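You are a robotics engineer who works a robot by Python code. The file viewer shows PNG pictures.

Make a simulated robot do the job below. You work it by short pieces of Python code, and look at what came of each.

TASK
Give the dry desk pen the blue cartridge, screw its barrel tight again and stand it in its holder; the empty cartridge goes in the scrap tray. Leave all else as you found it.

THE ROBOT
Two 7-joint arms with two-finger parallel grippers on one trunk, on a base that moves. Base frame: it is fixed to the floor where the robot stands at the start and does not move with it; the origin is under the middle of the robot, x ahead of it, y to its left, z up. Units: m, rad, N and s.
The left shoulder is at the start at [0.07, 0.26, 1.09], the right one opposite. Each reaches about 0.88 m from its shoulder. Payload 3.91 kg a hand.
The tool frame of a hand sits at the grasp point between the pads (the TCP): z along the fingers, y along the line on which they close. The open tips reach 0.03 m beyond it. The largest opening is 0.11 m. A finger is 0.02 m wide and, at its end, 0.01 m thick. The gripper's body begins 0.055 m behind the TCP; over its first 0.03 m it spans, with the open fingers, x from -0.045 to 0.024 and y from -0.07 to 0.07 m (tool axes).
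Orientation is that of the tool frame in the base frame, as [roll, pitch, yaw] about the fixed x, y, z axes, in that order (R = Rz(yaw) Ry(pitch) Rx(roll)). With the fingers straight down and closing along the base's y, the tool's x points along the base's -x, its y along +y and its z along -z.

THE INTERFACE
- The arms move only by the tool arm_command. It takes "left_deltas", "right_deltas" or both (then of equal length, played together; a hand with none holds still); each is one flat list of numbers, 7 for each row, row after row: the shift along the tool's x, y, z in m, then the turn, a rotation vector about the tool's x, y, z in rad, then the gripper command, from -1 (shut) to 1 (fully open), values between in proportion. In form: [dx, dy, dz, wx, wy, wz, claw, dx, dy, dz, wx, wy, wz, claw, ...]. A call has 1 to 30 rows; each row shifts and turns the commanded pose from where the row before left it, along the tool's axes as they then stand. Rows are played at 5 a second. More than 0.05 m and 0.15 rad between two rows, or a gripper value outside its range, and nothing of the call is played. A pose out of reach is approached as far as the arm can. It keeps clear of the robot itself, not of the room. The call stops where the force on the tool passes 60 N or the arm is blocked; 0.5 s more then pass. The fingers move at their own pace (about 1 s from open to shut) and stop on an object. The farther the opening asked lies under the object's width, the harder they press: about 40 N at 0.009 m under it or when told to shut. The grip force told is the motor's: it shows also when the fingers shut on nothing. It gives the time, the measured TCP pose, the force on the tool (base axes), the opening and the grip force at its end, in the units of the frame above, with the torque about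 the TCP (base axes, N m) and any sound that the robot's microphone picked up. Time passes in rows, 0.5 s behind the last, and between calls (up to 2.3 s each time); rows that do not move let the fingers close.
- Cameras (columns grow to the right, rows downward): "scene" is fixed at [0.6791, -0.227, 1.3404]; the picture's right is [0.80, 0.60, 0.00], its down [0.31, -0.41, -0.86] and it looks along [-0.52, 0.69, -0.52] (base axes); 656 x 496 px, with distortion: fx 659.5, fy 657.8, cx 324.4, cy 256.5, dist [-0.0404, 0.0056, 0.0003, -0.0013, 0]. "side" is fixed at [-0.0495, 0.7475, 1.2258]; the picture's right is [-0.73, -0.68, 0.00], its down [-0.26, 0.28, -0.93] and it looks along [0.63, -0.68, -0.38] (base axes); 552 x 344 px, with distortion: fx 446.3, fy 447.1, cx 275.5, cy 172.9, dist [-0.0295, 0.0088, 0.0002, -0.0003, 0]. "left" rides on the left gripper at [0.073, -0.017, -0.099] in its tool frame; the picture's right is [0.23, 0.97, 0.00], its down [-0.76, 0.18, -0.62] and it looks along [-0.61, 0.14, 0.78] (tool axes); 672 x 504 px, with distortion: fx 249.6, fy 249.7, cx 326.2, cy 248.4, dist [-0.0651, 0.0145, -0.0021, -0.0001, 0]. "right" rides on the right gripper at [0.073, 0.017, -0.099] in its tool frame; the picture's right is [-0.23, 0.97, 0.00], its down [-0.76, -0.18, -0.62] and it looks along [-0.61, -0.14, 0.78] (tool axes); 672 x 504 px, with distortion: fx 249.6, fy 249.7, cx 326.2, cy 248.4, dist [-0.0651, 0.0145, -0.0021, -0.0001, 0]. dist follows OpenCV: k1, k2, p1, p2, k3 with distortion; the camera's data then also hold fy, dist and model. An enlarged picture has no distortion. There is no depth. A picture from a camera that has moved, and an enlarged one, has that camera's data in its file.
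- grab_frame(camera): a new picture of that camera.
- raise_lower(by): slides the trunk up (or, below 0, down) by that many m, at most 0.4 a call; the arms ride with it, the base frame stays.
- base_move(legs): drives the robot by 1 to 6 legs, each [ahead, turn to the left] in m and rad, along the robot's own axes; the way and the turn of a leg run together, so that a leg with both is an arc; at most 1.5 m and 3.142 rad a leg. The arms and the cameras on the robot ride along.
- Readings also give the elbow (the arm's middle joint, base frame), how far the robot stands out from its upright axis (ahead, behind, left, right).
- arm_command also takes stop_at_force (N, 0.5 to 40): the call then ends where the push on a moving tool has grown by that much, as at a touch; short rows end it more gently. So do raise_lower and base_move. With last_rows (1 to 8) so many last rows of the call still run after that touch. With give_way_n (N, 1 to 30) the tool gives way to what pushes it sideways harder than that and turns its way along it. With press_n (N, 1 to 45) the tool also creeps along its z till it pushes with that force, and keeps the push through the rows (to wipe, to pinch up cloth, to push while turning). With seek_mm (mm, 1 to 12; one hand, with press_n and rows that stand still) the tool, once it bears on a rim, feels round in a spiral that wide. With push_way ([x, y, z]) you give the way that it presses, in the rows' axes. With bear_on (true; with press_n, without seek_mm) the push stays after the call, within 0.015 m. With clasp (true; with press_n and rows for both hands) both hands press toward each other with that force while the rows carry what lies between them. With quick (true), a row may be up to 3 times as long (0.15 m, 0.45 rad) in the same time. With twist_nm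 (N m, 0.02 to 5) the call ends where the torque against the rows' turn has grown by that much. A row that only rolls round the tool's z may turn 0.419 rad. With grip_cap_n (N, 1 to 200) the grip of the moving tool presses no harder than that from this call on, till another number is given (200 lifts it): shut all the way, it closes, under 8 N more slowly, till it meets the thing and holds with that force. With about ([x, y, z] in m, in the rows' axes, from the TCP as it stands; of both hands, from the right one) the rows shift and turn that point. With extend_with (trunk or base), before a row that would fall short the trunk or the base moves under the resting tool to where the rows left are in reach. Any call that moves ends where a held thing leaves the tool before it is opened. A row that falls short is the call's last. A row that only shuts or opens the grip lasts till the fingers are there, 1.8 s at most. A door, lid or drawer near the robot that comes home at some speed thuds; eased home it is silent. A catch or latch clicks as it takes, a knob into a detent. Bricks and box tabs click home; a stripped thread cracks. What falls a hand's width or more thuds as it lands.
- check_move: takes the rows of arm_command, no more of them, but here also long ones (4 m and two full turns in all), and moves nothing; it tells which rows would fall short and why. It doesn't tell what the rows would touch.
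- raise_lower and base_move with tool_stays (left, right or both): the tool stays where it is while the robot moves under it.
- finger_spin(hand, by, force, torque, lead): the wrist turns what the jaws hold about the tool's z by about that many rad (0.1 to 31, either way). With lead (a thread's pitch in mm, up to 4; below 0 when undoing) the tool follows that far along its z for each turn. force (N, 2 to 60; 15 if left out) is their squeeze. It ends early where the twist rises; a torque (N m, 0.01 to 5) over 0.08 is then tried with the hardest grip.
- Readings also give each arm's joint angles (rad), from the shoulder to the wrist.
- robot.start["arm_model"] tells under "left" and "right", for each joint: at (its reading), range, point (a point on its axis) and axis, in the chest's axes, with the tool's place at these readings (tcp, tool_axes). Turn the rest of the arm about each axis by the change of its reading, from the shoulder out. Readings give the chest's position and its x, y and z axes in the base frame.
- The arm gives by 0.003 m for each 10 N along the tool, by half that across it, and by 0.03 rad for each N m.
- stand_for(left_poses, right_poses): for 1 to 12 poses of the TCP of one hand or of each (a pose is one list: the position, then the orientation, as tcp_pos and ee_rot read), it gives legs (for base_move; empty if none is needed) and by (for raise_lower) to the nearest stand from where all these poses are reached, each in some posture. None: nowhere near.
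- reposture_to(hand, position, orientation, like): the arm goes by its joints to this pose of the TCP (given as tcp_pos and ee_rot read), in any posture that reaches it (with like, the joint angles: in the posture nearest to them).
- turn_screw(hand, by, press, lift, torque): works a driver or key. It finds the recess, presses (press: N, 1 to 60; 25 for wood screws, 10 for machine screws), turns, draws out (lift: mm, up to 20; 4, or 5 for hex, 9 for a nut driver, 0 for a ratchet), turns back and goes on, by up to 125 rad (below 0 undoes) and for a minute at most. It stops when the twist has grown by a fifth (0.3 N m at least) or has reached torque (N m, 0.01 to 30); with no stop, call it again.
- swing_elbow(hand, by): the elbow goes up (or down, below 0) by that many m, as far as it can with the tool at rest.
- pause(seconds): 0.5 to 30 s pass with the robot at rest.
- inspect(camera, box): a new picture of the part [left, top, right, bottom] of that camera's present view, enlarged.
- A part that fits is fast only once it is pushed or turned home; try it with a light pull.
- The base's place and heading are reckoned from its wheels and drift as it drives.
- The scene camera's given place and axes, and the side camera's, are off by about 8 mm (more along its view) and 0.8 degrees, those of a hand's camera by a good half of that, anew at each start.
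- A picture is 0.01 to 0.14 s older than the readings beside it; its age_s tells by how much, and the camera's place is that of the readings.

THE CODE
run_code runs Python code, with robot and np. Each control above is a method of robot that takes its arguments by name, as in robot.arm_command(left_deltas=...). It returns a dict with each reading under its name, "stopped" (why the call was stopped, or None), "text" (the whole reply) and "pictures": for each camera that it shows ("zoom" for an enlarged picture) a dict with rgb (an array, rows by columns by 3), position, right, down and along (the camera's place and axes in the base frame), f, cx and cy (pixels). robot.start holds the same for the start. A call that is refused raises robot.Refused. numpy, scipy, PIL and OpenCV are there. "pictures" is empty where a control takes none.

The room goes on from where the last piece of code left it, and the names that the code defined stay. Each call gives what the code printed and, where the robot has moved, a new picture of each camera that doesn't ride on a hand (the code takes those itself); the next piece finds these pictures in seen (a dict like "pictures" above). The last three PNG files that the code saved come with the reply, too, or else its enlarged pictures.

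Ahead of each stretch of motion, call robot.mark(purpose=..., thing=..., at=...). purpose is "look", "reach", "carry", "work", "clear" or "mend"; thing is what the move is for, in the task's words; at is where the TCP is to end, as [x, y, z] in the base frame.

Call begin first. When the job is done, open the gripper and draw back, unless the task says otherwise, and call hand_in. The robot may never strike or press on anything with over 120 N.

Request:
begin()

```text
The code runs in /workdir/runs/start0.
time: 0.0
left_tcp_pos: [0.4114, 0.4814, 1.0373]
left_ee_rot: [3.141, 0.001, 3.141]
left_ft_force: [-0.5, 0.3, 0.2]
left_torque: [0.01, -0.02, 0.0]
left_finger_gap: 0.1099
left_grip_force: 0.0
left_joint angles: [-0.267, 2.318, 0.298, 1.941, -1.216, 0.637, 2.276]
left_elbow: [0.1683, 0.5325, 1.3355]
right_tcp_pos: [0.3159, 0.0244, 1.0535]
right_ee_rot: [-3.14, -0.001, 3.141]
right_ft_force: [0.2, 0.2, -0.5]
right_torque: [0.01, -0.02, -0.01]
right_finger_gap: 0.1102
right_grip_force: 0.0
right_joint angles: [2.173, -0.044, -1.328, 2.021, -1.459, 0.625, -2.536]
right_elbow: [0.3772, -0.2132, 1.3094]
trunk travel left (down, up): [-0.6, 0.34]
robot x, y, heading: [-0.0042, 0.0011, -0.004]
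stands out: [0.465, 0.284, 0.615, 0.323]
chest position: [0.0017, 0.0012, 1.0897]
chest axes: [[1.0, 0.0, -0.0001], [0.0, 1.0, -0.0002], [0.0001, 0.0002, 1.0]]
at 0 s; pictures: scene, side
```

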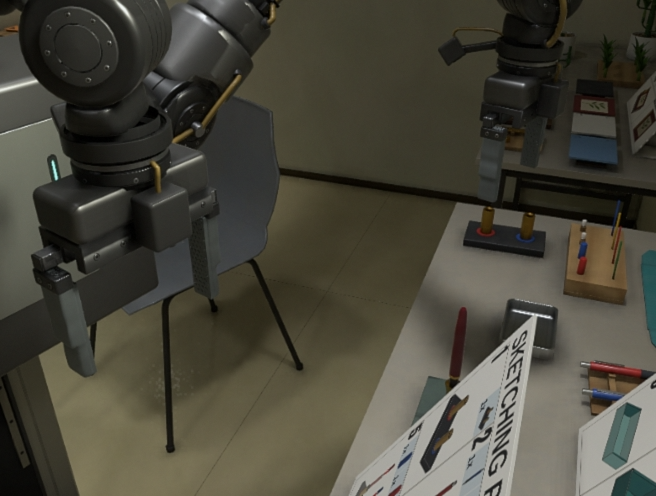

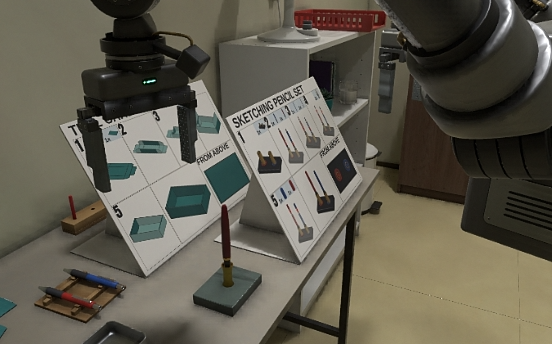

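```python
import numpy as np
from PIL import Image
print(robot.start.keys())
print(robot.start["arm_model"])
for c in ["left","right"]:
    r=robot.grab_frame(camera=c)
    p=r["pictures"][c]
    print({k:v for k,v in p.items() if k!='rgb'})
    Image.fromarray(p["rgb"]).save(f"{c}.png")
print(r["text"])
```

```text
dict_keys(['stopped', 'text', 'time', 'left_tcp_pos', 'left_ee_rot', 'left_ft_force', 'left_torque', 'left_finger_gap', 'left_grip_force', 'left_joint angles', 'left_elbow', 'right_tcp_pos', 'right_ee_rot', 'right_ft_force', 'right_torque', 'right_finger_gap', 'right_grip_force', 'right_joint angles', 'right_elbow', 'trunk travel left (down, up)', 'robot x, y, heading', 'stands out', 'chest position', 'chest axes', 'pictures', 'arm_model'])
{'left': {'at': [-0.26756, 2.31797, 0.29775, 1.93993, -1.21684, 0.63705, 2.27591], 'range': [[-1.15192, 2.96706], [-0.40143, 2.56563], [-2.56563, 2.56563], [0.03491, 2.51327], [-1.46608, 1.46608], [-2.00713, 2.00713], [-3.00197, 3.00197]], 'point': [[0.0699, 0.1875, 0.0001], [0.0699, 0.2599, 0.0001], [0.0902, 0.3432, 0.0746], [0.1682, 0.5313, 0.2468], [0.3811, 0.4457, 0.2006], [0.411, 0.4809, 0.1383], [0.411, 0.4809, 0.0833]], 'axis': [[0.0, -1.0, -0.0002], [0.9644, 0.0001, -0.2643], [-0.1796, -0.7335, -0.6555], [0.0975, 0.6498, -0.7538], [-0.5207, -0.6122, -0.5951], [-0.7617, 0.6479, 0.0001], [-0.0001, -0.0002, 1.0]], 'slides': [False, False, False, False, False, False, False], 'tcp': [0.411, 0.4809, -0.0517], 'tool_axes': [[-1.0, -0.0002, -0.0001], [-0.0002, 1.0, 0.0002], [0.0001, 0.0002, -1.0]]}, 'right': {'at': [2.17241, -0.04416, -1.32854, 2.02057, -1.45997, 0.62448, -2.53649], 'range': [[-1.15192, 2.96706], [-0.40143, 2.56563], [-2.56563, 2.56563], [0.03491, 2.51327], [-1.46608, 1.46608], [-2.00713, 2.00713], [-3.00197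, 3.00197]], 'point': [[0.0699, -0.188, 0.0], [0.0699, -0.2604, 0.0], [0.1633, -0.2554, 0.0642], [0.3762, -0.2137, 0.2194], [0.278, -0.0011, 0.2168], [0.3153, 0.0247, 0.1539], [0.3153, 0.0247, 0.0989]], 'axis': [[0.0, -1.0, -0.0002], [0.5661, 0.0002, -0.8243], [0.8235, 0.044, 0.5656], [-0.5409, -0.2398, 0.8062], [0.6672, 0.4613, 0.5849], [-0.5688, 0.8224, 0.0002], [0.0001, 0.0003, -1.0]], 'slides': [False, False, False, False, False, False, False], 'tcp': [0.3153, 0.0247, -0.0361], 'tool_axes': [[-1.0, 0.0001, -0.0001], [0.0001, 1.0, 0.0003], [0.0001, 0.0003, -1.0]]}}
{'position': array([0.3373, 0.4662, 1.1363]), 'right': array([-0.2266,  0.974 ,  0.0012]), 'down': array([0.7627, 0.1767, 0.6223]), 'along': array([ 0.6059,  0.142 , -0.7828]), 'f': 249.6, 'cx': 326.2, 'cy': 248.4, 'fy': 249.7, 'dist': array([-0.0651,  0.0145, -0.0021, -0.0001,  0.    ]), 'model': 'radial', 'age_s': 0.037}
{'position': array([0.2421, 0.0438, 1.1523]), 'right': array([ 2.285e-01,  9.735e-01, -6.000e-04]), 'down': array([ 0.7623, -0.1786,  0.6221]), 'along': array([ 0.6056, -0.1426, -0.7829]), 'f': 249.6, 'cx': 326.2, 'cy': 248.4, 'fy': 249.7, 'dist': array([-0.0651,  0.0145, -0.0021, -0.0001,  0.    ]), 'model': 'radial', 'age_s': 0.043}
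taken
at 0 s; pictures: left.png, right.png
```

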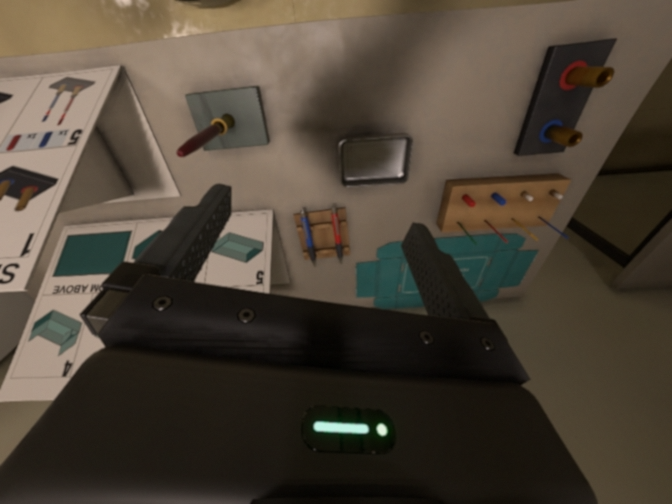

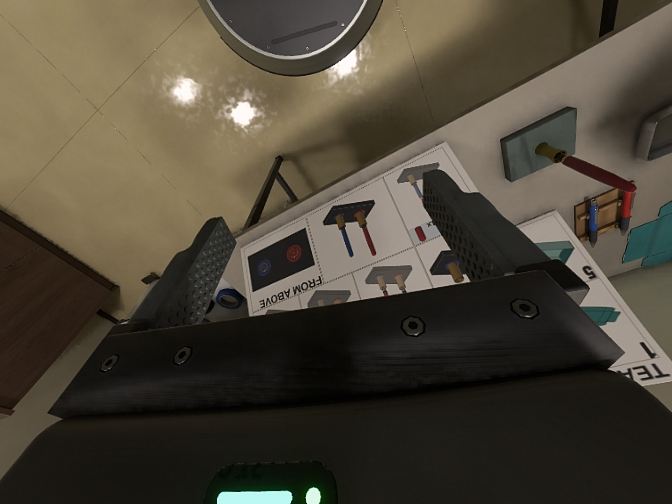

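```python
def zoom(cam,box,name=None):
    r=robot.inspect(camera=cam,box=list(map(int,box)))
    p=r["pictures"]["zoom"]
    if name: Image.fromarray(p["rgb"]).save(name)
    return p
z1=zoom("scene",[540,180,656,320],"a.png")
z2=zoom("left",[420,150,590,270],"b.png")
z3=zoom("side",[170,190,300,330],"c.png")
print({k:v for k,v in z1.items() if k!='rgb'}, z1['rgb'].shape)
```

```text
{'position': array([ 0.6791, -0.227 ,  1.3404]), 'right': array([0.7992, 0.601 , 0.    ]), 'down': array([ 0.3097, -0.4118, -0.857 ]), 'along': array([-0.5151,  0.685 , -0.5153]), 'f': 2328.3, 'cx': -563.1, 'cy': 274.2, 'age_s': 0.023} (502, 656, 3)
at 0 s; pictures: a.png, b.png, c.png
```

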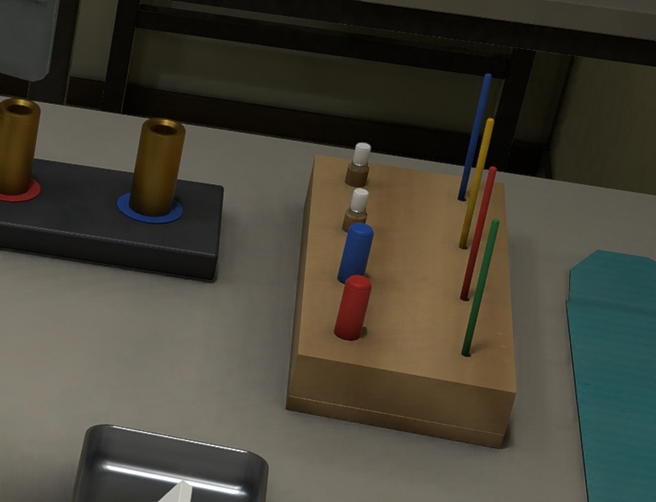

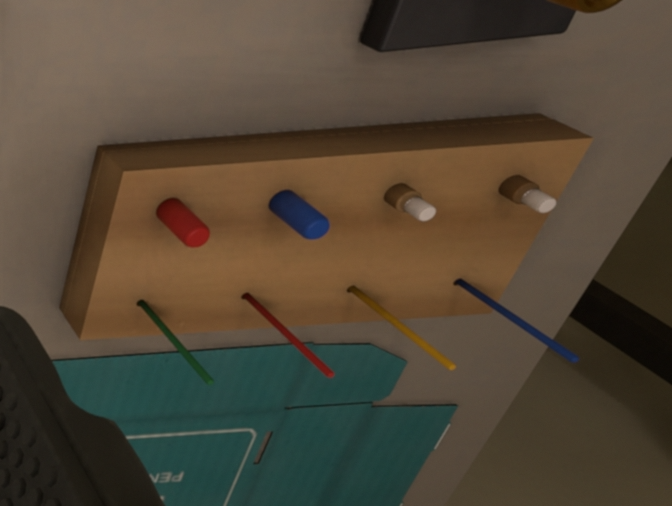

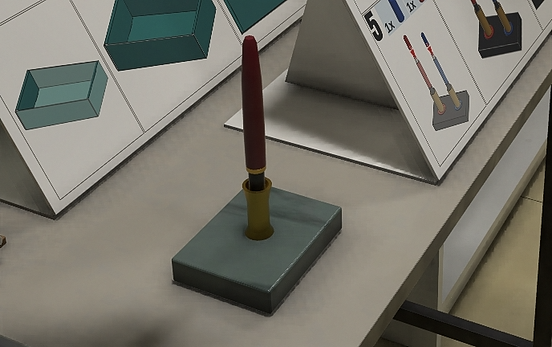

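```python
z1=zoom("side",[20,180,140,330],"a.png")
z2=zoom("left",[270,190,380,280],"b.png")
z3=zoom("scene",[560,340,656,430],"c.png")
```

```text
at 0 s; pictures: a.png, b.png, c.png
```

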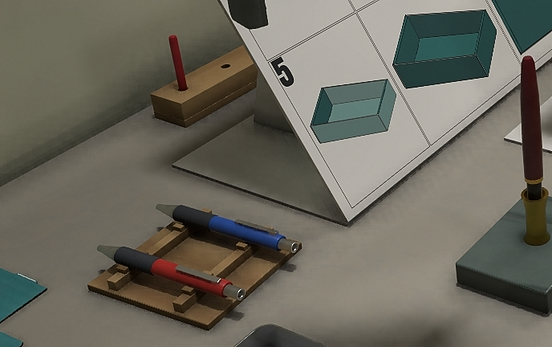

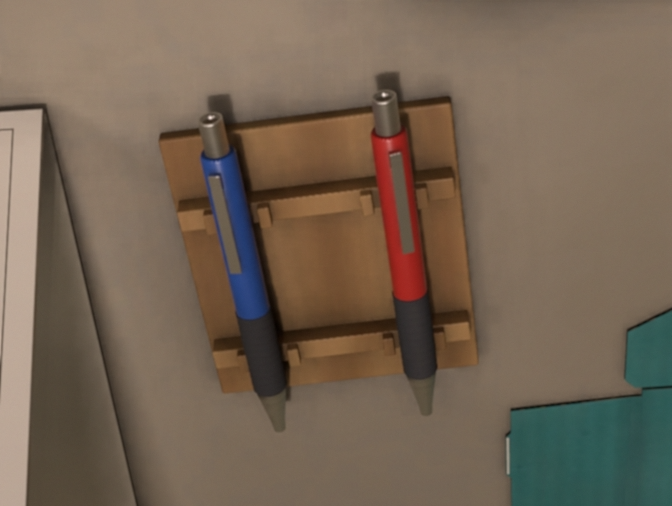

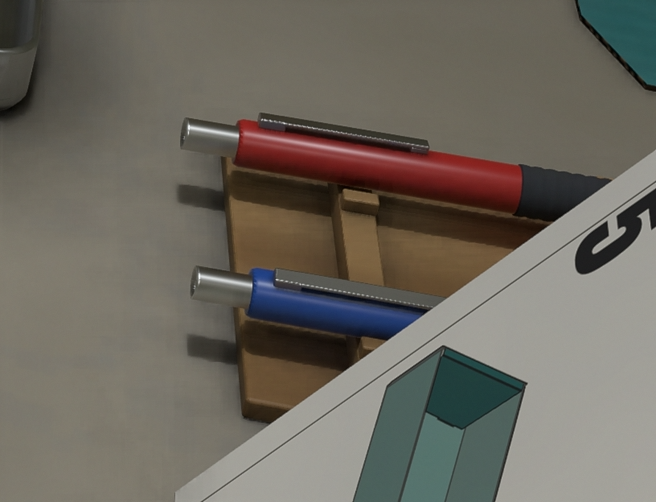

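```python
z1=zoom("side",[40,175,130,245],"a.png")
z2=zoom("left",[160,70,290,170],"b.png")
z3=zoom("scene",[410,295,510,425],"c.png")
```

```text
at 0 s; pictures: a.png, b.png, c.png
```

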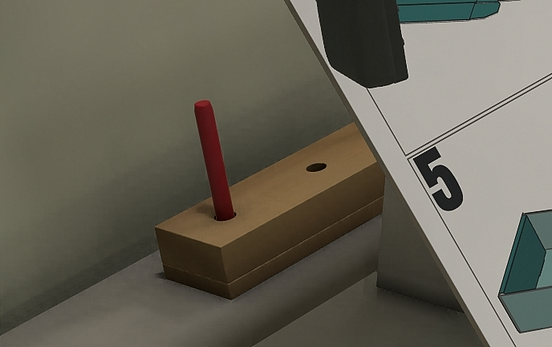

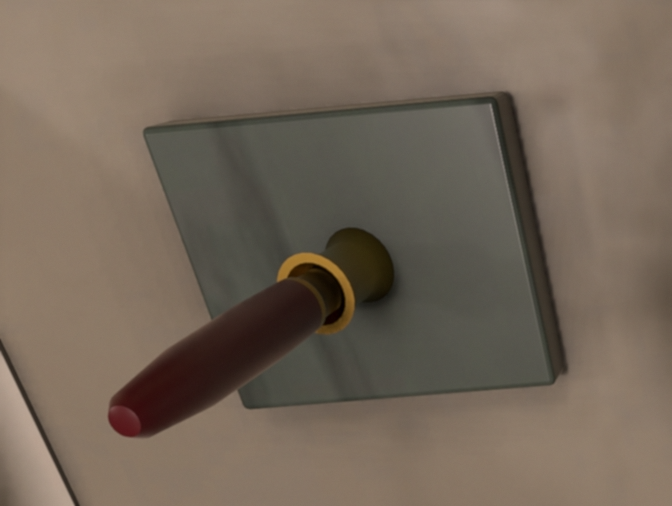

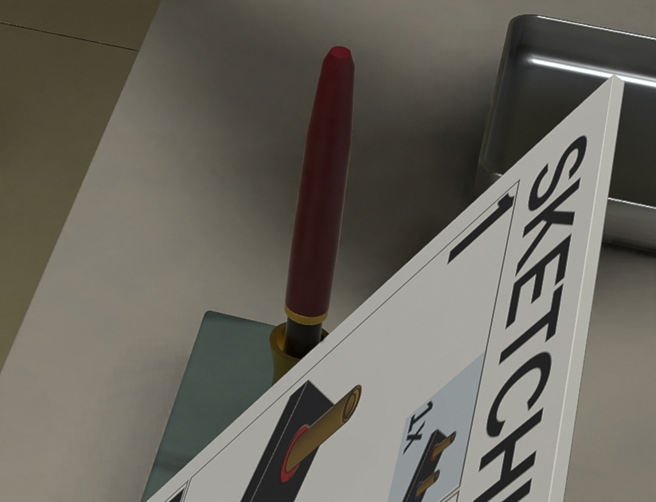

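```python
z1=zoom("side",[200,70,370,270],"a.png")
z2=zoom("right",[490,90,672,230],"b.png")
z3=zoom("left",[0,180,300,420],"c.png")
```

```text
at 0 s; pictures: a.png, b.png, c.png
```

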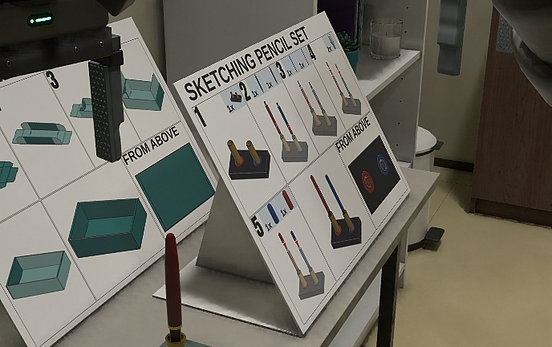

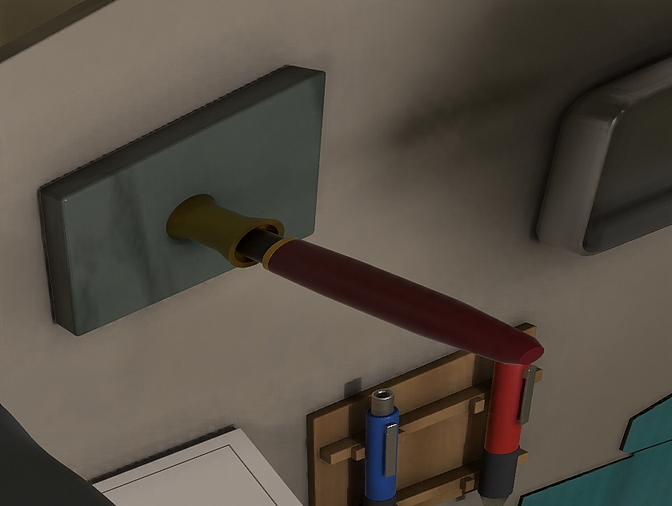

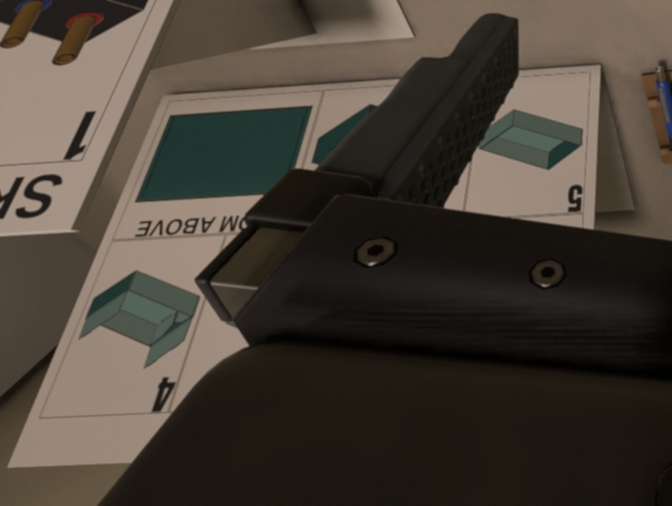

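```python
import cv2
from scipy.spatial.transform import Rotation as Rot
np.set_printoptions(precision=4,suppress=True)
def ray(p,u,v):
    fx=p['f']; fy=p.get('fy',fx)
    if 'dist' in p and p['dist'] is not None:
        K=np.array([[fx,0,p['cx']],[0,fy,p['cy']],[0,0,1]])
        x,y=cv2.undistortPointsIter(np.array([[[u,v]]],float),K,np.array(p['dist'],float),None,None,(3,100,1e-10))[0,0]
    else:
        x=(u-p['cx'])/fx; y=(v-p['cy'])/fy
    d=np.array(p['along'])+x*np.array(p['right'])+y*np.array(p['down'])
    return np.array(p['position'],float),d/np.linalg.norm(d)
def tri(*obs):
    A=np.zeros((3,3));b=np.zeros(3);rs=[]
    for p,u,v in obs:
        o,d=ray(p,u,v);M=np.eye(3)-np.outer(d,d);A+=M;b+=M@o;rs.append((o,M))
    X=np.linalg.solve(A,b)
    return X,np.array([np.linalg.norm(M@(X-o)) for o,M in rs])
def onz(p,u,v,z):
    o,d=ray(p,u,v);return o+d*(z-o[2])/d[2]
def proj(p,X):
    d=np.array(X)-p['position'];x=d@p['right']/(d@p['along']);y=d@p['down']/(d@p['along'])
    if 'dist' in p:
        k1,k2,p1,p2,k3=p['dist'];r2=x*x+y*y;s=1+k1*r2+k2*r2*r2+k3*r2**3
        x,y=x*s+2*p1*x*y+p2*(r2+2*x*x),y*s+p1*(r2+2*y*y)+2*p2*x*y
    return np.array([p['cx']+p['f']*x,p['cy']+p.get('fy',p['f'])*y])
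def grab(c):
    return robot.grab_frame(camera=c)["pictures"][c]
S={c:grab(c) for c in ["scene","side","left","right"]}
zl=zoom("left",[160,70,290,170]); zs=zoom("scene",[410,295,510,425]); zr=zoom("right",[490,90,672,230]); zd=zoom("side",[170,190,300,330])
print('pen top',tri((zl,124,420),(zs,340,52),(zr,533,354),(zd,249,38)))
print('pen top hands',tri((zl,124,420),(zr,533,354)))
print('ring',tri((zl,318,293),(zs,306,316),(zr,275,254),(zd,255,171)))
print('holder corner far left (x small,y big)',tri((zl,495,98),(zs,207,312),(zr,325,72),(zd,271,292)))
print('holder corner xs ys',tri((zl,145,130),(zr,63,197),(zd,341,208)))
print('holder corner xb yb',tri((zl,553,382),(zd,172,260)))
print('holder corner xb ys',tri((zl,245,406),(zr,77,335)))
```

```text
pen top (array([0.4346, 0.3506, 0.9106]), array([0.0023, 0.0067, 0.0073, 0.0071]))
pen top hands (array([0.432 , 0.3536, 0.9094]), array([0.0038, 0.0038]))
ring (array([0.4355, 0.3501, 0.8097]), array([0.0044, 0.0066, 0.0066, 0.0084]))
holder corner far left (x small,y big) (array([0.3856, 0.3837, 0.761 ]), array([0.004 , 0.0066, 0.0091, 0.0065]))
holder corner xs ys (array([0.4111, 0.2913, 0.765 ]), array([0.0072, 0.0076, 0.0052]))
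holder corner xb yb (array([0.4544, 0.4067, 0.7689]), array([0.0028, 0.0028]))
holder corner xb ys (array([0.484 , 0.315 , 0.7578]), array([0.0046, 0.0046]))
at 0 s; pictures: 021_zoom.png, 022_zoom.png, 023_zoom.png
```

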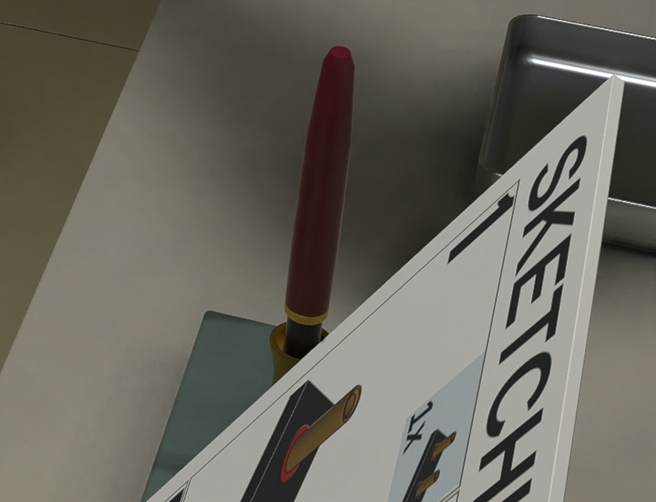

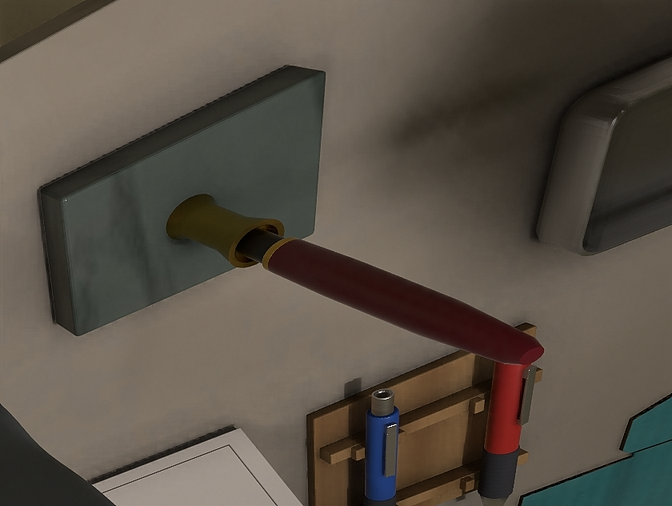

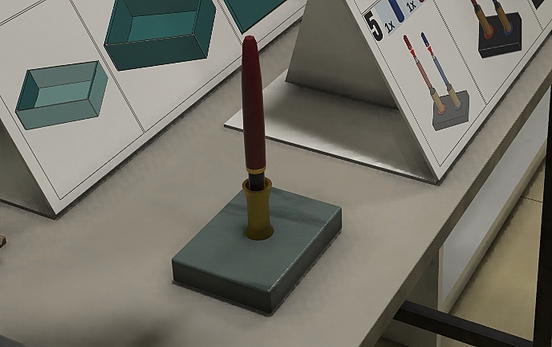

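```python
for c in S:
    im=Image.fromarray(S[c]['rgb']); im=im.resize((im.width*2,im.height*2),Image.LANCZOS); 
    if c!='right': im.save(f"full_{c}.png")
```

```text
at 0 s; pictures: full_scene.png, full_side.png, full_left.png
```

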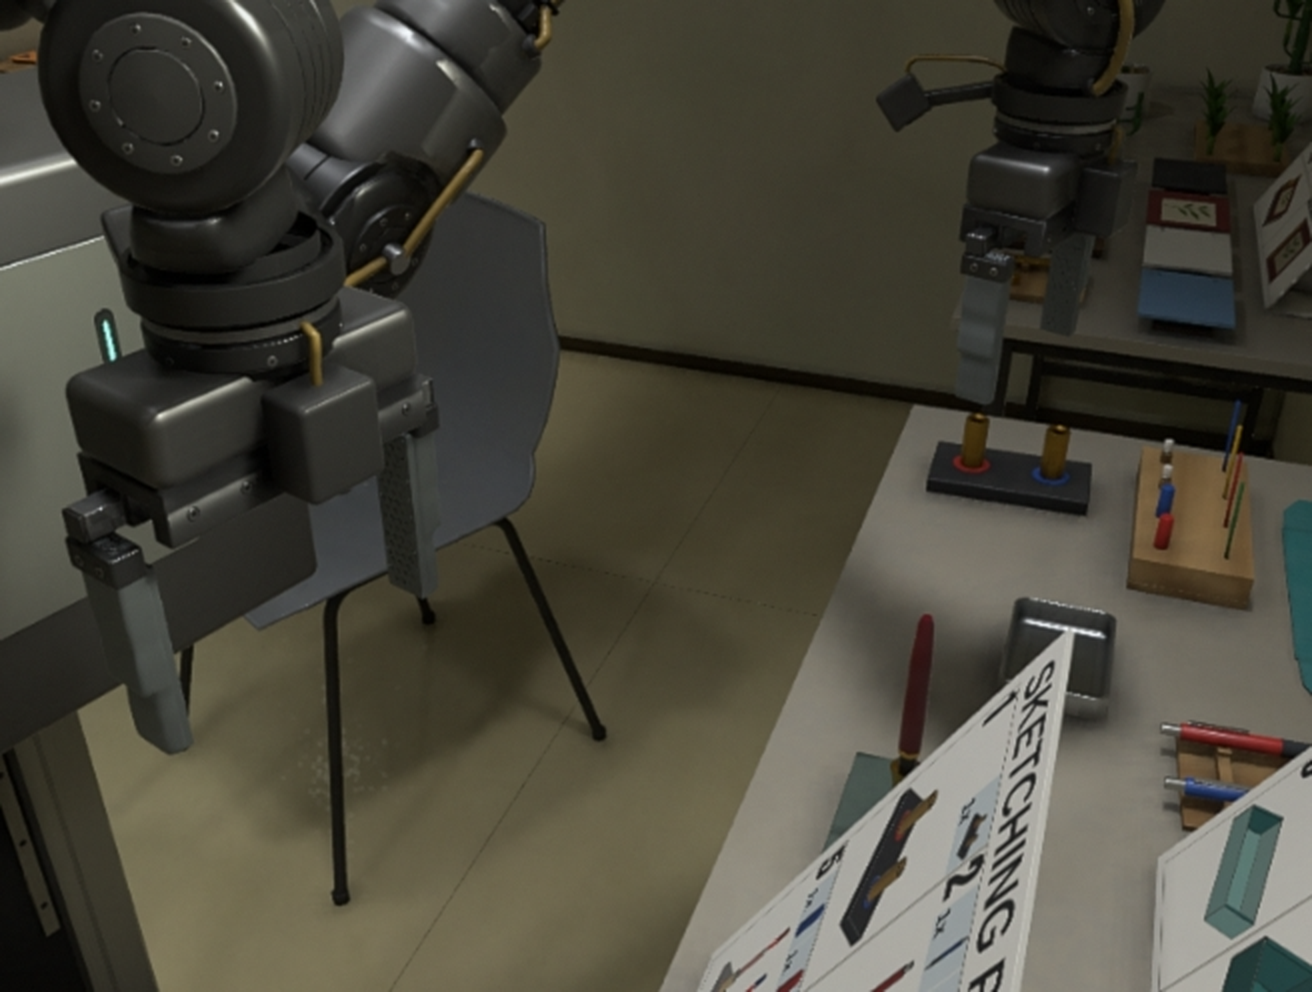

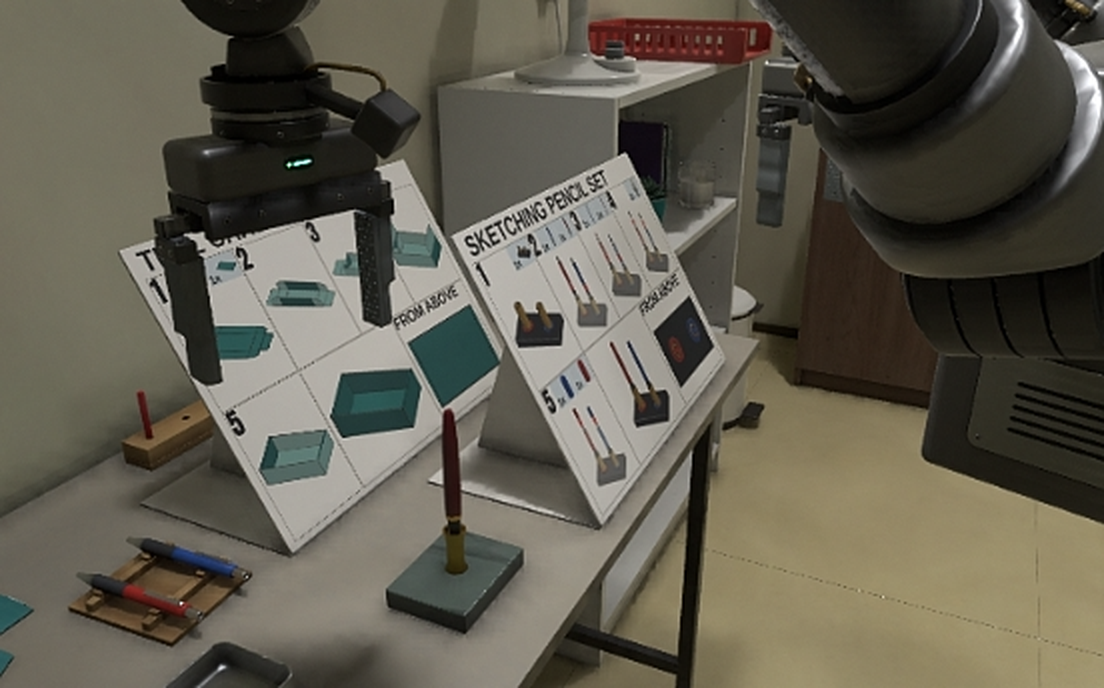

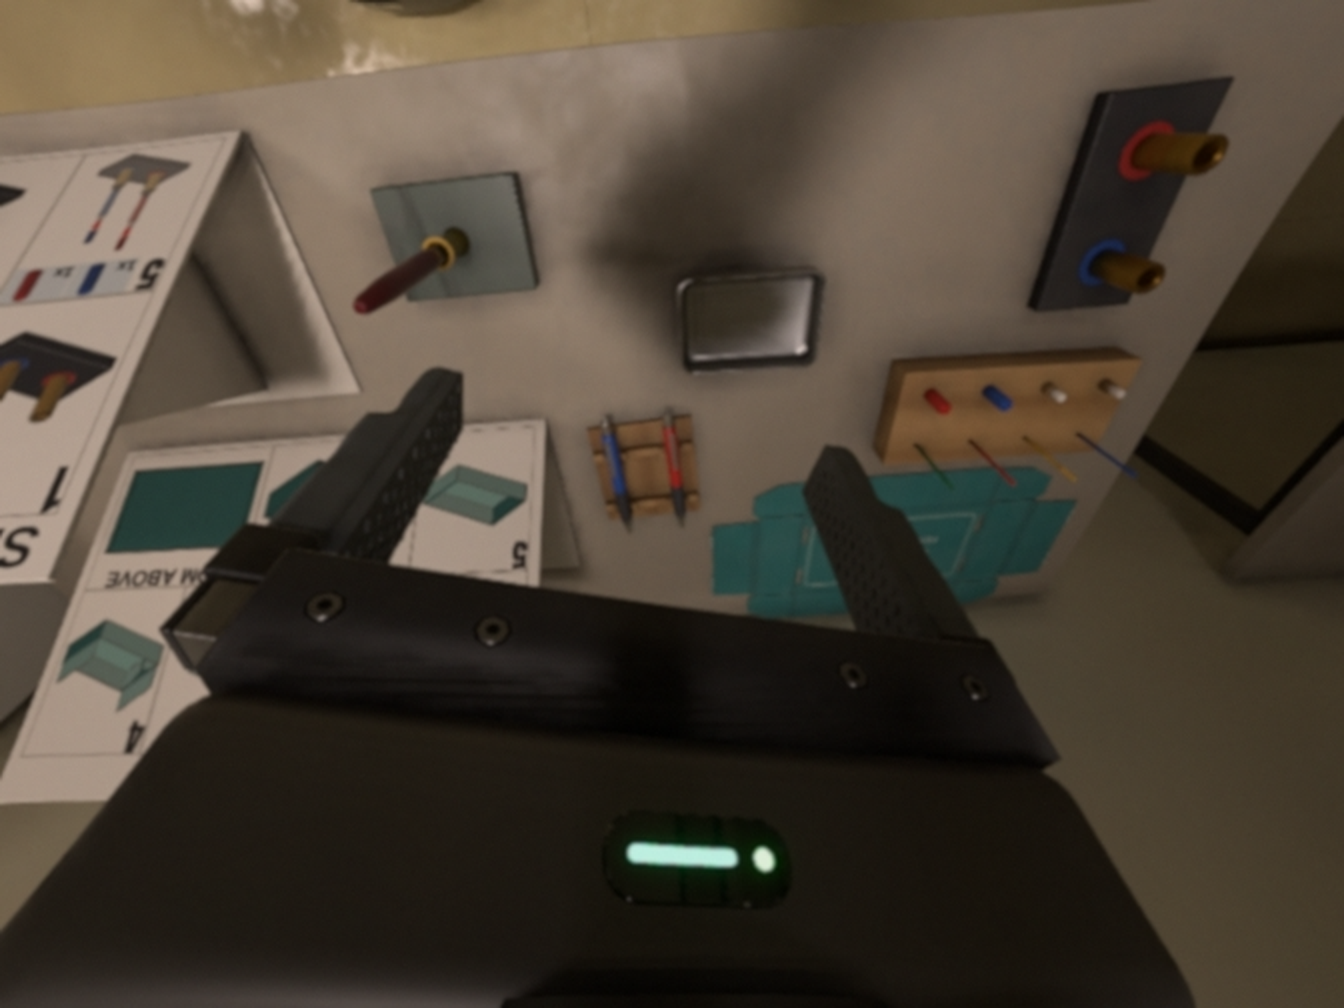

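```python
from scipy.optimize import least_squares
sc,sd,L0,R0=S['scene'],S['side'],S['left'],S['right']
h=lambda u,v:(u/2-0.25,v/2-0.25)
pts={
'pentop':[('left',zl,124,420),('scene',zs,340,52),('right',zr,533,354),('side',zd,249,38)],
'ring':[('left',zl,318,293),('scene',zs,306,316),('right',zr,275,254),('side',zd,255,171)],
'h1':[('left',zl,495,98),('scene',zs,207,312),('right',zr,325,72),('side',zd,271,292)],
'h2':[('left',zl,145,130),('right',zr,63,197),('side',zd,341,208)],
'h3':[('left',zl,553,382),('side',zd,172,260)],
'h4':[('left',zl,245,406),('right',zr,77,335)],
'A_bl':[('left',L0,*h(243,131)),('side',sd,*h(600,527)),('right',R0,444,141)],
'A_tl':[('left',L0,*h(52,578)),('side',sd,*h(452,236)),('scene',zs,615,76)],
'A_back':[('left',L0,*h(360,392)),('side',sd,*h(430,482))],
'B_bl':[('left',L0,*h(545,420)),('side',sd,*h(293,554)),('right',zr,240,428),('scene',sc,*h(1159,858))],
'B_back':[('left',L0,*h(579,567)),('side',sd,*h(141,503))],
'redbtn':[('left',L0,*h(668,411)),('side',sd,*h(200,616)),('scene',sc,*h(1164,729))],
'bluebtn':[('left',L0,*h(606,419)),('side',sd,*h(247,576)),('scene',sc,*h(1168,783)),('right',zr,383,395)],
'sockR':[('left',L0,*h(1212,152)),('scene',sc,*h(978,415))],
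'sockB':[('left',L0,*h(1150,277)),('scene',sc,*h(1059,428))],
'rack1':[('left',L0,*h(905,367)),('scene',sc,*h(1134,558))],
'rack2':[('left',L0,*h(1141,358)),('scene',sc,*h(1141,448))],
'leadB':[('left',L0,*h(1134,474)),('scene',sc,*h(1238,403))],
}
def corr(p,e):
    q=dict(p);R=Rot.from_rotvec(e[3:]).as_matrix()
    q['position']=np.array(p['position'])+e[:3]
    for k in('right','down','along'):q[k]=R@np.array(p[k])
    return q
cams=['scene','side','left','right'];names=list(pts)
X0=np.array([tri(*[o[1:] for o in pts[n]])[0] for n in names])
def res(x):
    E=x[:24].reshape(4,6);X=x[24:].reshape(-1,3);r=[]
    for i,c in enumerate(cams):
        s=1 if i<2 else .55
        r+=list(E[i,:3]/(.005*s))+list(E[i,3:]/(.008*s))
    for j,n in enumerate(names):
        for c,p,u,v in pts[n]:
            q=corr(p,E[cams.index(c)]);r+=list((proj(q,X[j])-[u,v])/p['f']/0.0025)
    return np.array(r)
sol=least_squares(res,np.r_[np.zeros(24),X0.ravel()],loss='soft_l1')
E=dict(zip(cams,sol.x[:24].reshape(4,6)));XP=dict(zip(names,sol.x[24:].reshape(-1,3)))
print(E);print(np.abs(sol.fun[24:]).max(),np.std(sol.fun[24:]))
for n in names:print(n,XP[n])
```

```text
{'scene': array([-0.0025,  0.0013, -0.002 , -0.0027,  0.0014,  0.0049]), 'side': array([-0.0008,  0.0029, -0.0024,  0.008 ,  0.0038,  0.0008]), 'left': array([-0.0022,  0.0002,  0.0059,  0.0008,  0.0013, -0.006 ]), 'right': array([ 0.0086, -0.0016, -0.0015, -0.0052, -0.0021,  0.0003])}
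3.5008468574483813 0.5975083709866302
pentop [0.4359 0.3483 0.9074]
ring [0.4365 0.3493 0.803 ]
h1 [0.3868 0.384  0.7551]
h2 [0.4158 0.2891 0.7556]
h3 [0.4601 0.4052 0.7529]
h4 [0.4878 0.3104 0.7564]
A_bl [0.4001 0.1983 0.7396]
A_tl [0.5436 0.2448 1.005 ]
A_back [0.5896 0.2518 0.7348]
B_bl [0.5763 0.4217 0.7427]
B_back [0.7687 0.4768 0.7368]
redbtn [0.5388 0.5271 0.755 ]
bluebtn [0.5593 0.4754 0.7554]
sockR [0.2746 0.7864 0.8079]
sockB [0.3401 0.8105 0.8049]
rack1 [0.4504 0.7035 0.7657]
rack2 [0.3944 0.8912 0.7695]
leadB [0.4659 0.8914 0.8355]
at 0 s; pictures: none, as the robot has not moved
```

```python
sdc=corr(sd,E['side']);Lc=corr(L0,E['left']);scc=corr(sc,E['scene'])
zb=corr(zoom("side",[40,175,130,245],"a.png"),E['side'])
ZT=0.737
a=onz(zb,232,299,ZT);b=onz(zb,165,275,ZT);c_=onz(zb,380,213,ZT)
print('block corners',a,b,c_)
# height from the near vertical edge
def onvert(p,u,v,xy):
    o,d=ray(p,u,v);t=(np.array(xy)-o[:2])@d[:2]/(d[:2]@d[:2]);return o+t*d
top=onvert(zb,224,249,a[:2]);print('top',top)
h1=onz(zb,226,215,top[2]);h2=onz(zb,316,167,top[2]);print('holes',h1,h2,np.linalg.norm(h1-h2))
print('red top',onvert(zb,203,103,h1[:2]))
print('dia',np.linalg.norm(h1-zb['position'])*18/zb['f'])
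print('tray',[onz(Lc,*h(*q),ZT+0.02) for q in [(678,280),(822,268),(815,362),(687,372)]])
print('signB tl',onvert(sdc,*h(120,250),(0.72,0.463)))
print('B br',onz(Lc,*h(128,452),ZT), 'A br',onz(sdc,*h(725,360),ZT))
print('table edge',[onz(Lc,*h(*q),ZT) for q in [(0,115),(600,45),(1150,0)]],[onz(scc,*h(*q),ZT) for q in [(912,405),(662,990),(1310,463)]])
print('table back',[onz(sdc,*h(*q),ZT) for q in [(0,517),(120,452)]], 'right end',onz(sdc,*h(758,338),ZT))
```

```text
block corners [0.8191 0.4415 0.737 ] [0.8608 0.4523 0.737 ] [0.8446 0.3603 0.737 ]
top [0.8188 0.4407 0.7613]
holes [0.8479 0.4266 0.7613] [0.8627 0.3782 0.7613] 0.05065387618593652
red top [0.848  0.4268 0.8158]
dia 0.008701254911981128
tray [array([0.4295, 0.5077, 0.757 ]), array([0.397 , 0.6084, 0.757 ]), array([0.4663, 0.6331, 0.757 ]), array([0.4984, 0.5331, 0.757 ])]
signB tl [0.7213 0.4664 1.0062]
B br [0.7098 0.0028 0.737 ] A br [ 0.535  -0.2216  0.737 ]
table edge [array([0.4267, 0.0377, 0.737 ]), array([0.3079, 0.4277, 0.737 ]), array([0.2104, 0.7473, 0.737 ])] [array([0.1566, 0.9011, 0.737 ]), array([0.3874, 0.1641, 0.737 ]), array([0.5184, 1.0203, 0.737 ])]
table back [array([0.8446, 0.5833, 0.737 ]), array([0.8871, 0.4474, 0.737 ])] right end [ 0.5434 -0.3212  0.737 ]
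at 0 s; pictures: a.png
```

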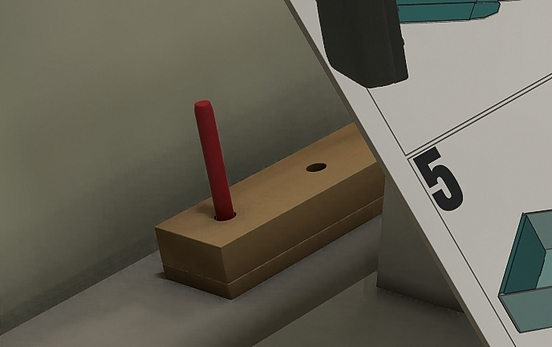

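```python
Rc=corr(R0,E['right'])
e=np.array([XP['B_bl']-onz(Lc,*h(128,452),ZT),XP['A_bl']-onz(sdc,*h(725,360),ZT),onz(Lc,*h(1150,0),ZT)-onz(Lc,*h(0,115),ZT),onz(scc,*h(912,405),ZT)-onz(scc,*h(662,990),ZT)])
print(np.degrees(np.arctan2(-e[:,0],e[:,1])))
TH=np.radians(17.4);nv=np.array([np.cos(TH),np.sin(TH),0]);uv=np.array([-np.sin(TH),np.cos(TH),0]);zv=np.array([0,0,1.])
RT=np.c_[nv,uv,zv]
toT=lambda X:np.array(X)@RT
frT=lambda X:RT@np.array(X,float)
for n in names:print(n,toT(XP[n]))
z1=corr(zoom("left",[540,140,672,320],"a.png"),E['left'])
z2=corr(zoom("right",[170,0,420,190],"b.png"),E['right'])
z3=corr(zoom("scene",[560,170,656,250],"c.png"),E['scene'])
print('chest',tri((scc,*h(315,570)),(sdc,*h(925,455))))
print('base rim',[onz(Rc,*q,0.25) for q in [(300,75),(200,5),(382,3)]],[onz(Rc,*q,0.1) for q in [(300,75),(200,5),(382,3)]])
```

```text
[17.6839 17.8064 16.9536 17.3903]
pentop [0.5201 0.202  0.9074]
ring [0.5209 0.2028 0.803 ]
h1 [0.4839 0.2508 0.7551]
h2 [0.4832 0.1515 0.7556]
h3 [0.5602 0.2491 0.7529]
h4 [0.5583 0.1503 0.7564]
A_bl [0.4411 0.0696 0.7396]
A_tl [0.5919 0.0711 1.005 ]
A_back [0.638  0.064  0.7348]
B_bl [0.676  0.2301 0.7427]
B_back [0.8761 0.2252 0.7368]
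redbtn [0.6718 0.3418 0.755 ]
bluebtn [0.6759 0.2864 0.7554]
sockR [0.4971 0.6683 0.8079]
sockB [0.5669 0.6717 0.8049]
rack1 [0.6402 0.5366 0.7657]
rack2 [0.6429 0.7325 0.7695]
leadB [0.7111 0.7113 0.8355]
chest (array([0.1302, 0.1692, 0.9103]), array([0.0014, 0.0014]))
base rim [array([ 0.2804, -0.0509,  0.25  ]), array([ 0.061 , -0.2668,  0.25  ]), array([0.1719, 0.2087, 0.25  ])] [array([ 0.2854, -0.0664,  0.1   ]), array([ 0.0294, -0.3183,  0.1   ]), array([0.1588, 0.2364, 0.1   ])]
at 0 s; pictures: a.png, b.png, c.png
```

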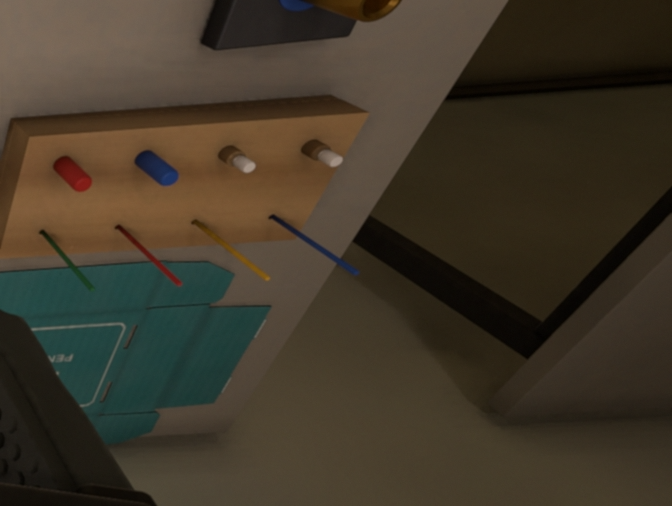

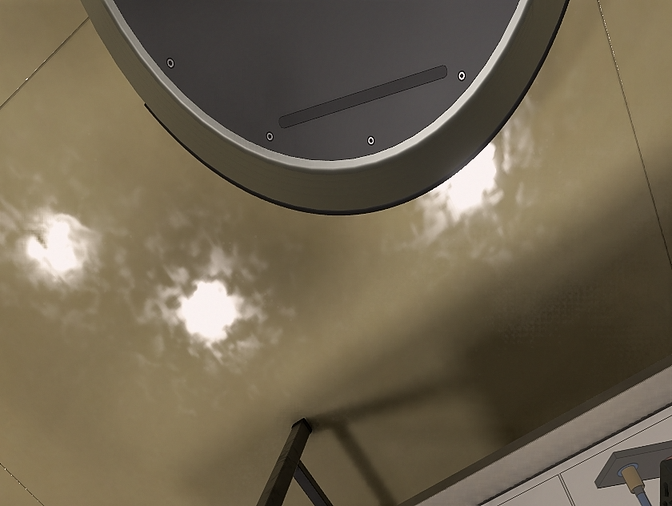

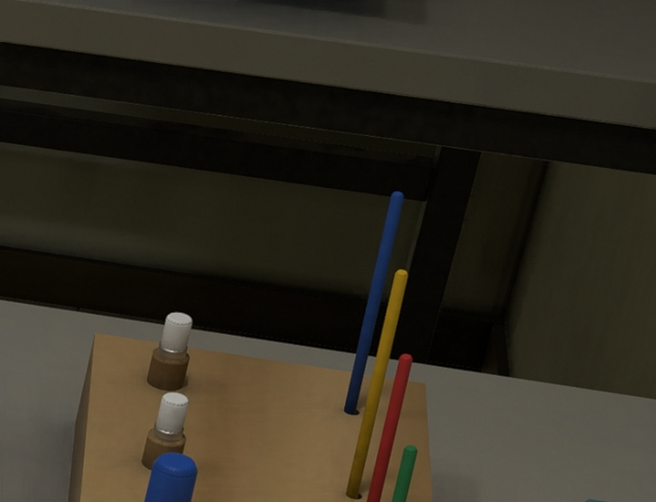

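```python
print('back-left corner',toT(onz(z1,215,435,ZT)),'next table',toT(onz(z1,505,421,ZT)),toT(onz(z1,670,420,ZT)))
print('room corner',toT(onz(z3,503,318,0.08)),toT(onz(z3,503,345,0.0)), 'far wall',toT(onz(scc,*h(560,350),0)),toT(onz(scc,*h(910,402),0)))
print('back edge',[toT(onz(sdc,*h(*q),ZT)) for q in [(0,517),(120,452)]])
print('front edge',[toT(onz(Lc,*h(*q),ZT)) for q in [(0,115),(600,45),(1150,0)]])
print('leg',toT(onz(z2,300,425,0)), toT(onz(Rc,610,30,0.7)))
print('holes',toT(h1),toT(h2))
print('column',[toT(ray(scc,*h(*q))[1]) for q in [(78,712),(155,990)]])
o,d=ray(scc,*h(78,712));print([o+d*t for t in (0.75,0.8,0.85,0.9)])
o,d=ray(scc,*h(155,990));print([o+d*t for t in (0.8,0.9,1.0,1.1)])
zoom("side",[0,100,140,290],"a.png");zoom("side",[190,0,400,130],"b.png");zoom("scene",[0,280,200,496],"c.png")
```

```text
back-left corner [0.9842 0.8025 0.737 ] next table [0.9862 1.0653 0.737 ] [0.9977 1.2187 0.737 ]
room corner [0.9736 2.24   0.08  ] [0.9969 2.3662 0.    ] far wall [-0.6531  2.3347  0.    ] [0.2167 2.3351 0.    ]
back edge [array([0.9804, 0.304 , 0.737 ]), array([0.9803, 0.1617, 0.737 ])]
front edge [array([ 0.4184, -0.0916,  0.737 ]), array([0.4218, 0.3161, 0.737 ]), array([0.4242, 0.6502, 0.737 ])]
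leg [ 0.4702 -0.4265  0.    ] [0.4255 0.3268 0.7   ]
holes [0.9367 0.1536 0.7613] [0.9363 0.1029 0.7613]
column [array([-0.6133,  0.5296, -0.5859]), array([-0.5169,  0.4417, -0.7333])]
[array([0.1189, 0.0158, 0.899 ]), array([0.0817, 0.0319, 0.8697]), array([0.0445, 0.048 , 0.8404]), array([0.0073, 0.0641, 0.8111])]
[array([ 0.1763, -0.0122,  0.7518]), array([0.1138, 0.0145, 0.6785]), array([0.0513, 0.0412, 0.6052]), array([-0.0113,  0.0679,  0.5318])]
at 0 s; pictures: a.png, b.png, c.png
```

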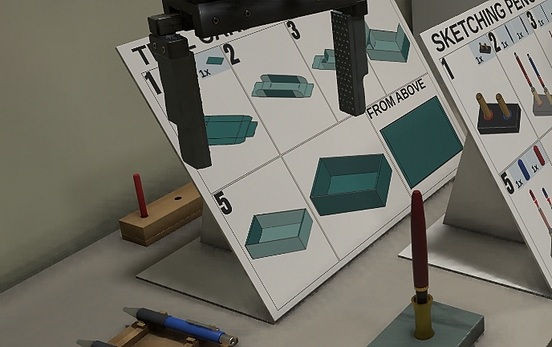

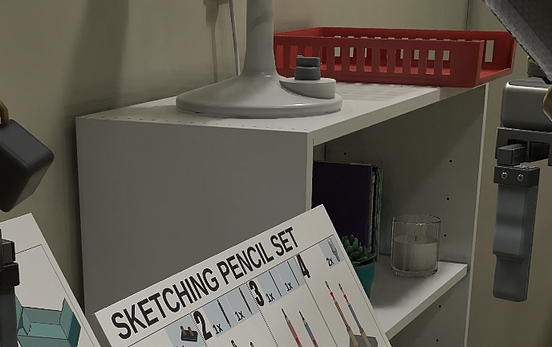

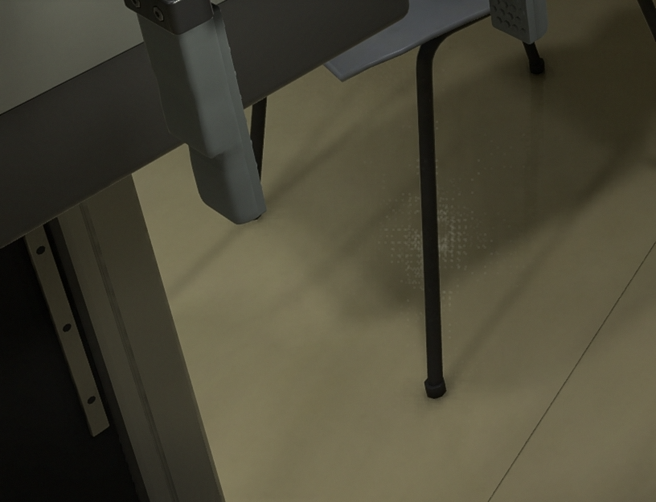

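```python
AM=robot.start['arm_model']
def fk(hand,q):
    m=AM[hand];R=np.eye(3);t=np.zeros(3);P=[];A=[]
    for i in range(7):
        a=np.array(m['axis'][i]);a=a/np.linalg.norm(a);p=np.array(m['point'][i])
        P.append(R@p+t);A.append(R@a)
        Ri=Rot.from_rotvec(a*(q[i]-m['at'][i])).as_matrix()
        t=R@(p-Ri@p)+t;R=R@Ri
    return R@np.array(m['tcp'])+t,R@np.array(m['tool_axes']).T,np.array(P),np.array(A)
def ik(hand,pos,Rm,q0,wm=0.0,it=80):
    rg=np.array(AM[hand]['range']);q=np.array(q0,float);mid=rg.mean(1);hw=(rg[:,1]-rg[:,0])/2
    for k in range(it):
        p,R,P,A=fk(hand,q);e=np.r_[pos-p,0.3*Rot.from_matrix(Rm@R.T).as_rotvec()]
        J=np.r_[np.cross(A,p-P).T,0.3*A.T];Ji=J.T@np.linalg.inv(J@J.T+1e-4*np.eye(6))
        s=(q-mid)/hw
        dq=Ji@e+(np.eye(7)-Ji@J)@(-wm*s**5/hw*(k<it-10))
        dq*=min(1,0.3/(np.abs(dq).max()+1e-9));q=np.clip(q+dq,rg[:,0],rg[:,1])
    p,R,P,A=fk(hand,q);err=np.linalg.norm(np.r_[pos-p,0.3*Rot.from_matrix(Rm@R.T).as_rotvec()])
    return q,err,np.min(np.minimum(q-rg[:,0],rg[:,1]-q)),P
def Rdown(yaw,tilt=0):
    return Rot.from_euler('z',yaw).as_matrix()@Rot.from_euler('y',-tilt).as_matrix()@np.diag([-1.,1,-1])
def Rhor(yaw):  # fingers level along yaw, camera up
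    z=np.array([np.cos(yaw),np.sin(yaw),0]);x=np.array([0,0,1.]);return np.c_[x,np.cross(z,x),z]
qL=robot.start['left_joint angles'];qR=robot.start['right_joint angles']
print('chair legs',[onz(scc,*h(*q),0) for q in [(340,900),(600,735),(430,620)]])
for d in (0.1,0.15,0.2,0.25):
  for zc in (1.15,1.25,1.35):
    C=np.array([d,0,zc]);out=[]
    for nm,p,Rm in [('pen',(0.436,0.349,0.895),Rdown(0)),('penup',(0.436,0.349,0.98),Rdown(0)),('stand',(0.45,0.45,0.83),Rdown(0)),('tray',(0.448,0.57,0.79),Rdown(0)),('cart',(0.89,0.29,0.82),Rdown(TH,0.12)),('cartup',(0.88,0.29,1.0),Rdown(TH,0.12))]:
        q,err,mg,P=ik('left',np.array(p)-C,Rm,qL,0.3)
        out.append(f"{nm} {'ok' if err<1e-3 else 'NO'} {mg:.2f}")
    print(d,zc,out)
```

```text
chair legs [array([-0.3943,  0.5002,  0.    ]), array([-0.3294,  0.9674,  0.    ]), array([-0.7557,  1.0249,  0.    ])]
0.1 1.15 ['pen ok 0.01', 'penup NO 0.00', 'stand ok 0.28', 'tray ok 0.36', 'cart NO 0.00', 'cartup NO 0.00']
0.1 1.25 ['pen NO 0.00', 'penup ok 0.03', 'stand NO 0.00', 'tray NO 0.00', 'cart NO 0.00', 'cartup NO 0.00']
0.1 1.35 ['pen NO 0.00', 'penup NO 0.00', 'stand NO 0.00', 'tray NO 0.00', 'cart NO 0.00', 'cartup NO 0.00']
0.15 1.15 ['pen NO 0.00', 'penup NO 0.00', 'stand ok 0.15', 'tray ok 0.51', 'cart NO 0.00', 'cartup NO 0.00']
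0.15 1.25 ['pen NO 0.00', 'penup NO 0.00', 'stand NO 0.00', 'tray NO 0.00', 'cart NO 0.00', 'cartup NO 0.00']
0.15 1.35 ['pen NO 0.00', 'penup NO 0.00', 'stand NO 0.00', 'tray NO 0.00', 'cart NO 0.00', 'cartup NO 0.00']
0.2 1.15 ['pen NO 0.00', 'penup NO 0.00', 'stand ok 0.03', 'tray ok 0.41', 'cart NO 0.00', 'cartup NO 0.00']
0.2 1.25 ['pen NO 0.00', 'penup NO 0.00', 'stand NO 0.00', 'tray ok 0.62', 'cart NO 0.00', 'cartup NO 0.00']
0.2 1.35 ['pen NO 0.00', 'penup NO 0.00', 'stand NO 0.00', 'tray NO 0.00', 'cart NO 0.00', 'cartup NO 0.00']
0.25 1.15 ['pen NO 0.00', 'penup NO 0.00', 'stand NO 0.00', 'tray ok 0.33', 'cart NO 0.00', 'cartup NO 0.00']
0.25 1.25 ['pen NO 0.00', 'penup NO 0.00', 'stand ok 0.02', 'tray ok 0.54', 'cart NO 0.00', 'cartup NO 0.00']
0.25 1.35 ['pen NO 0.00', 'penup NO 0.00', 'stand NO 0.00', 'tray ok 0.82', 'cart NO 0.00', 'cartup NO 0.00']
at 0 s; pictures: none, as the robot has not moved
```

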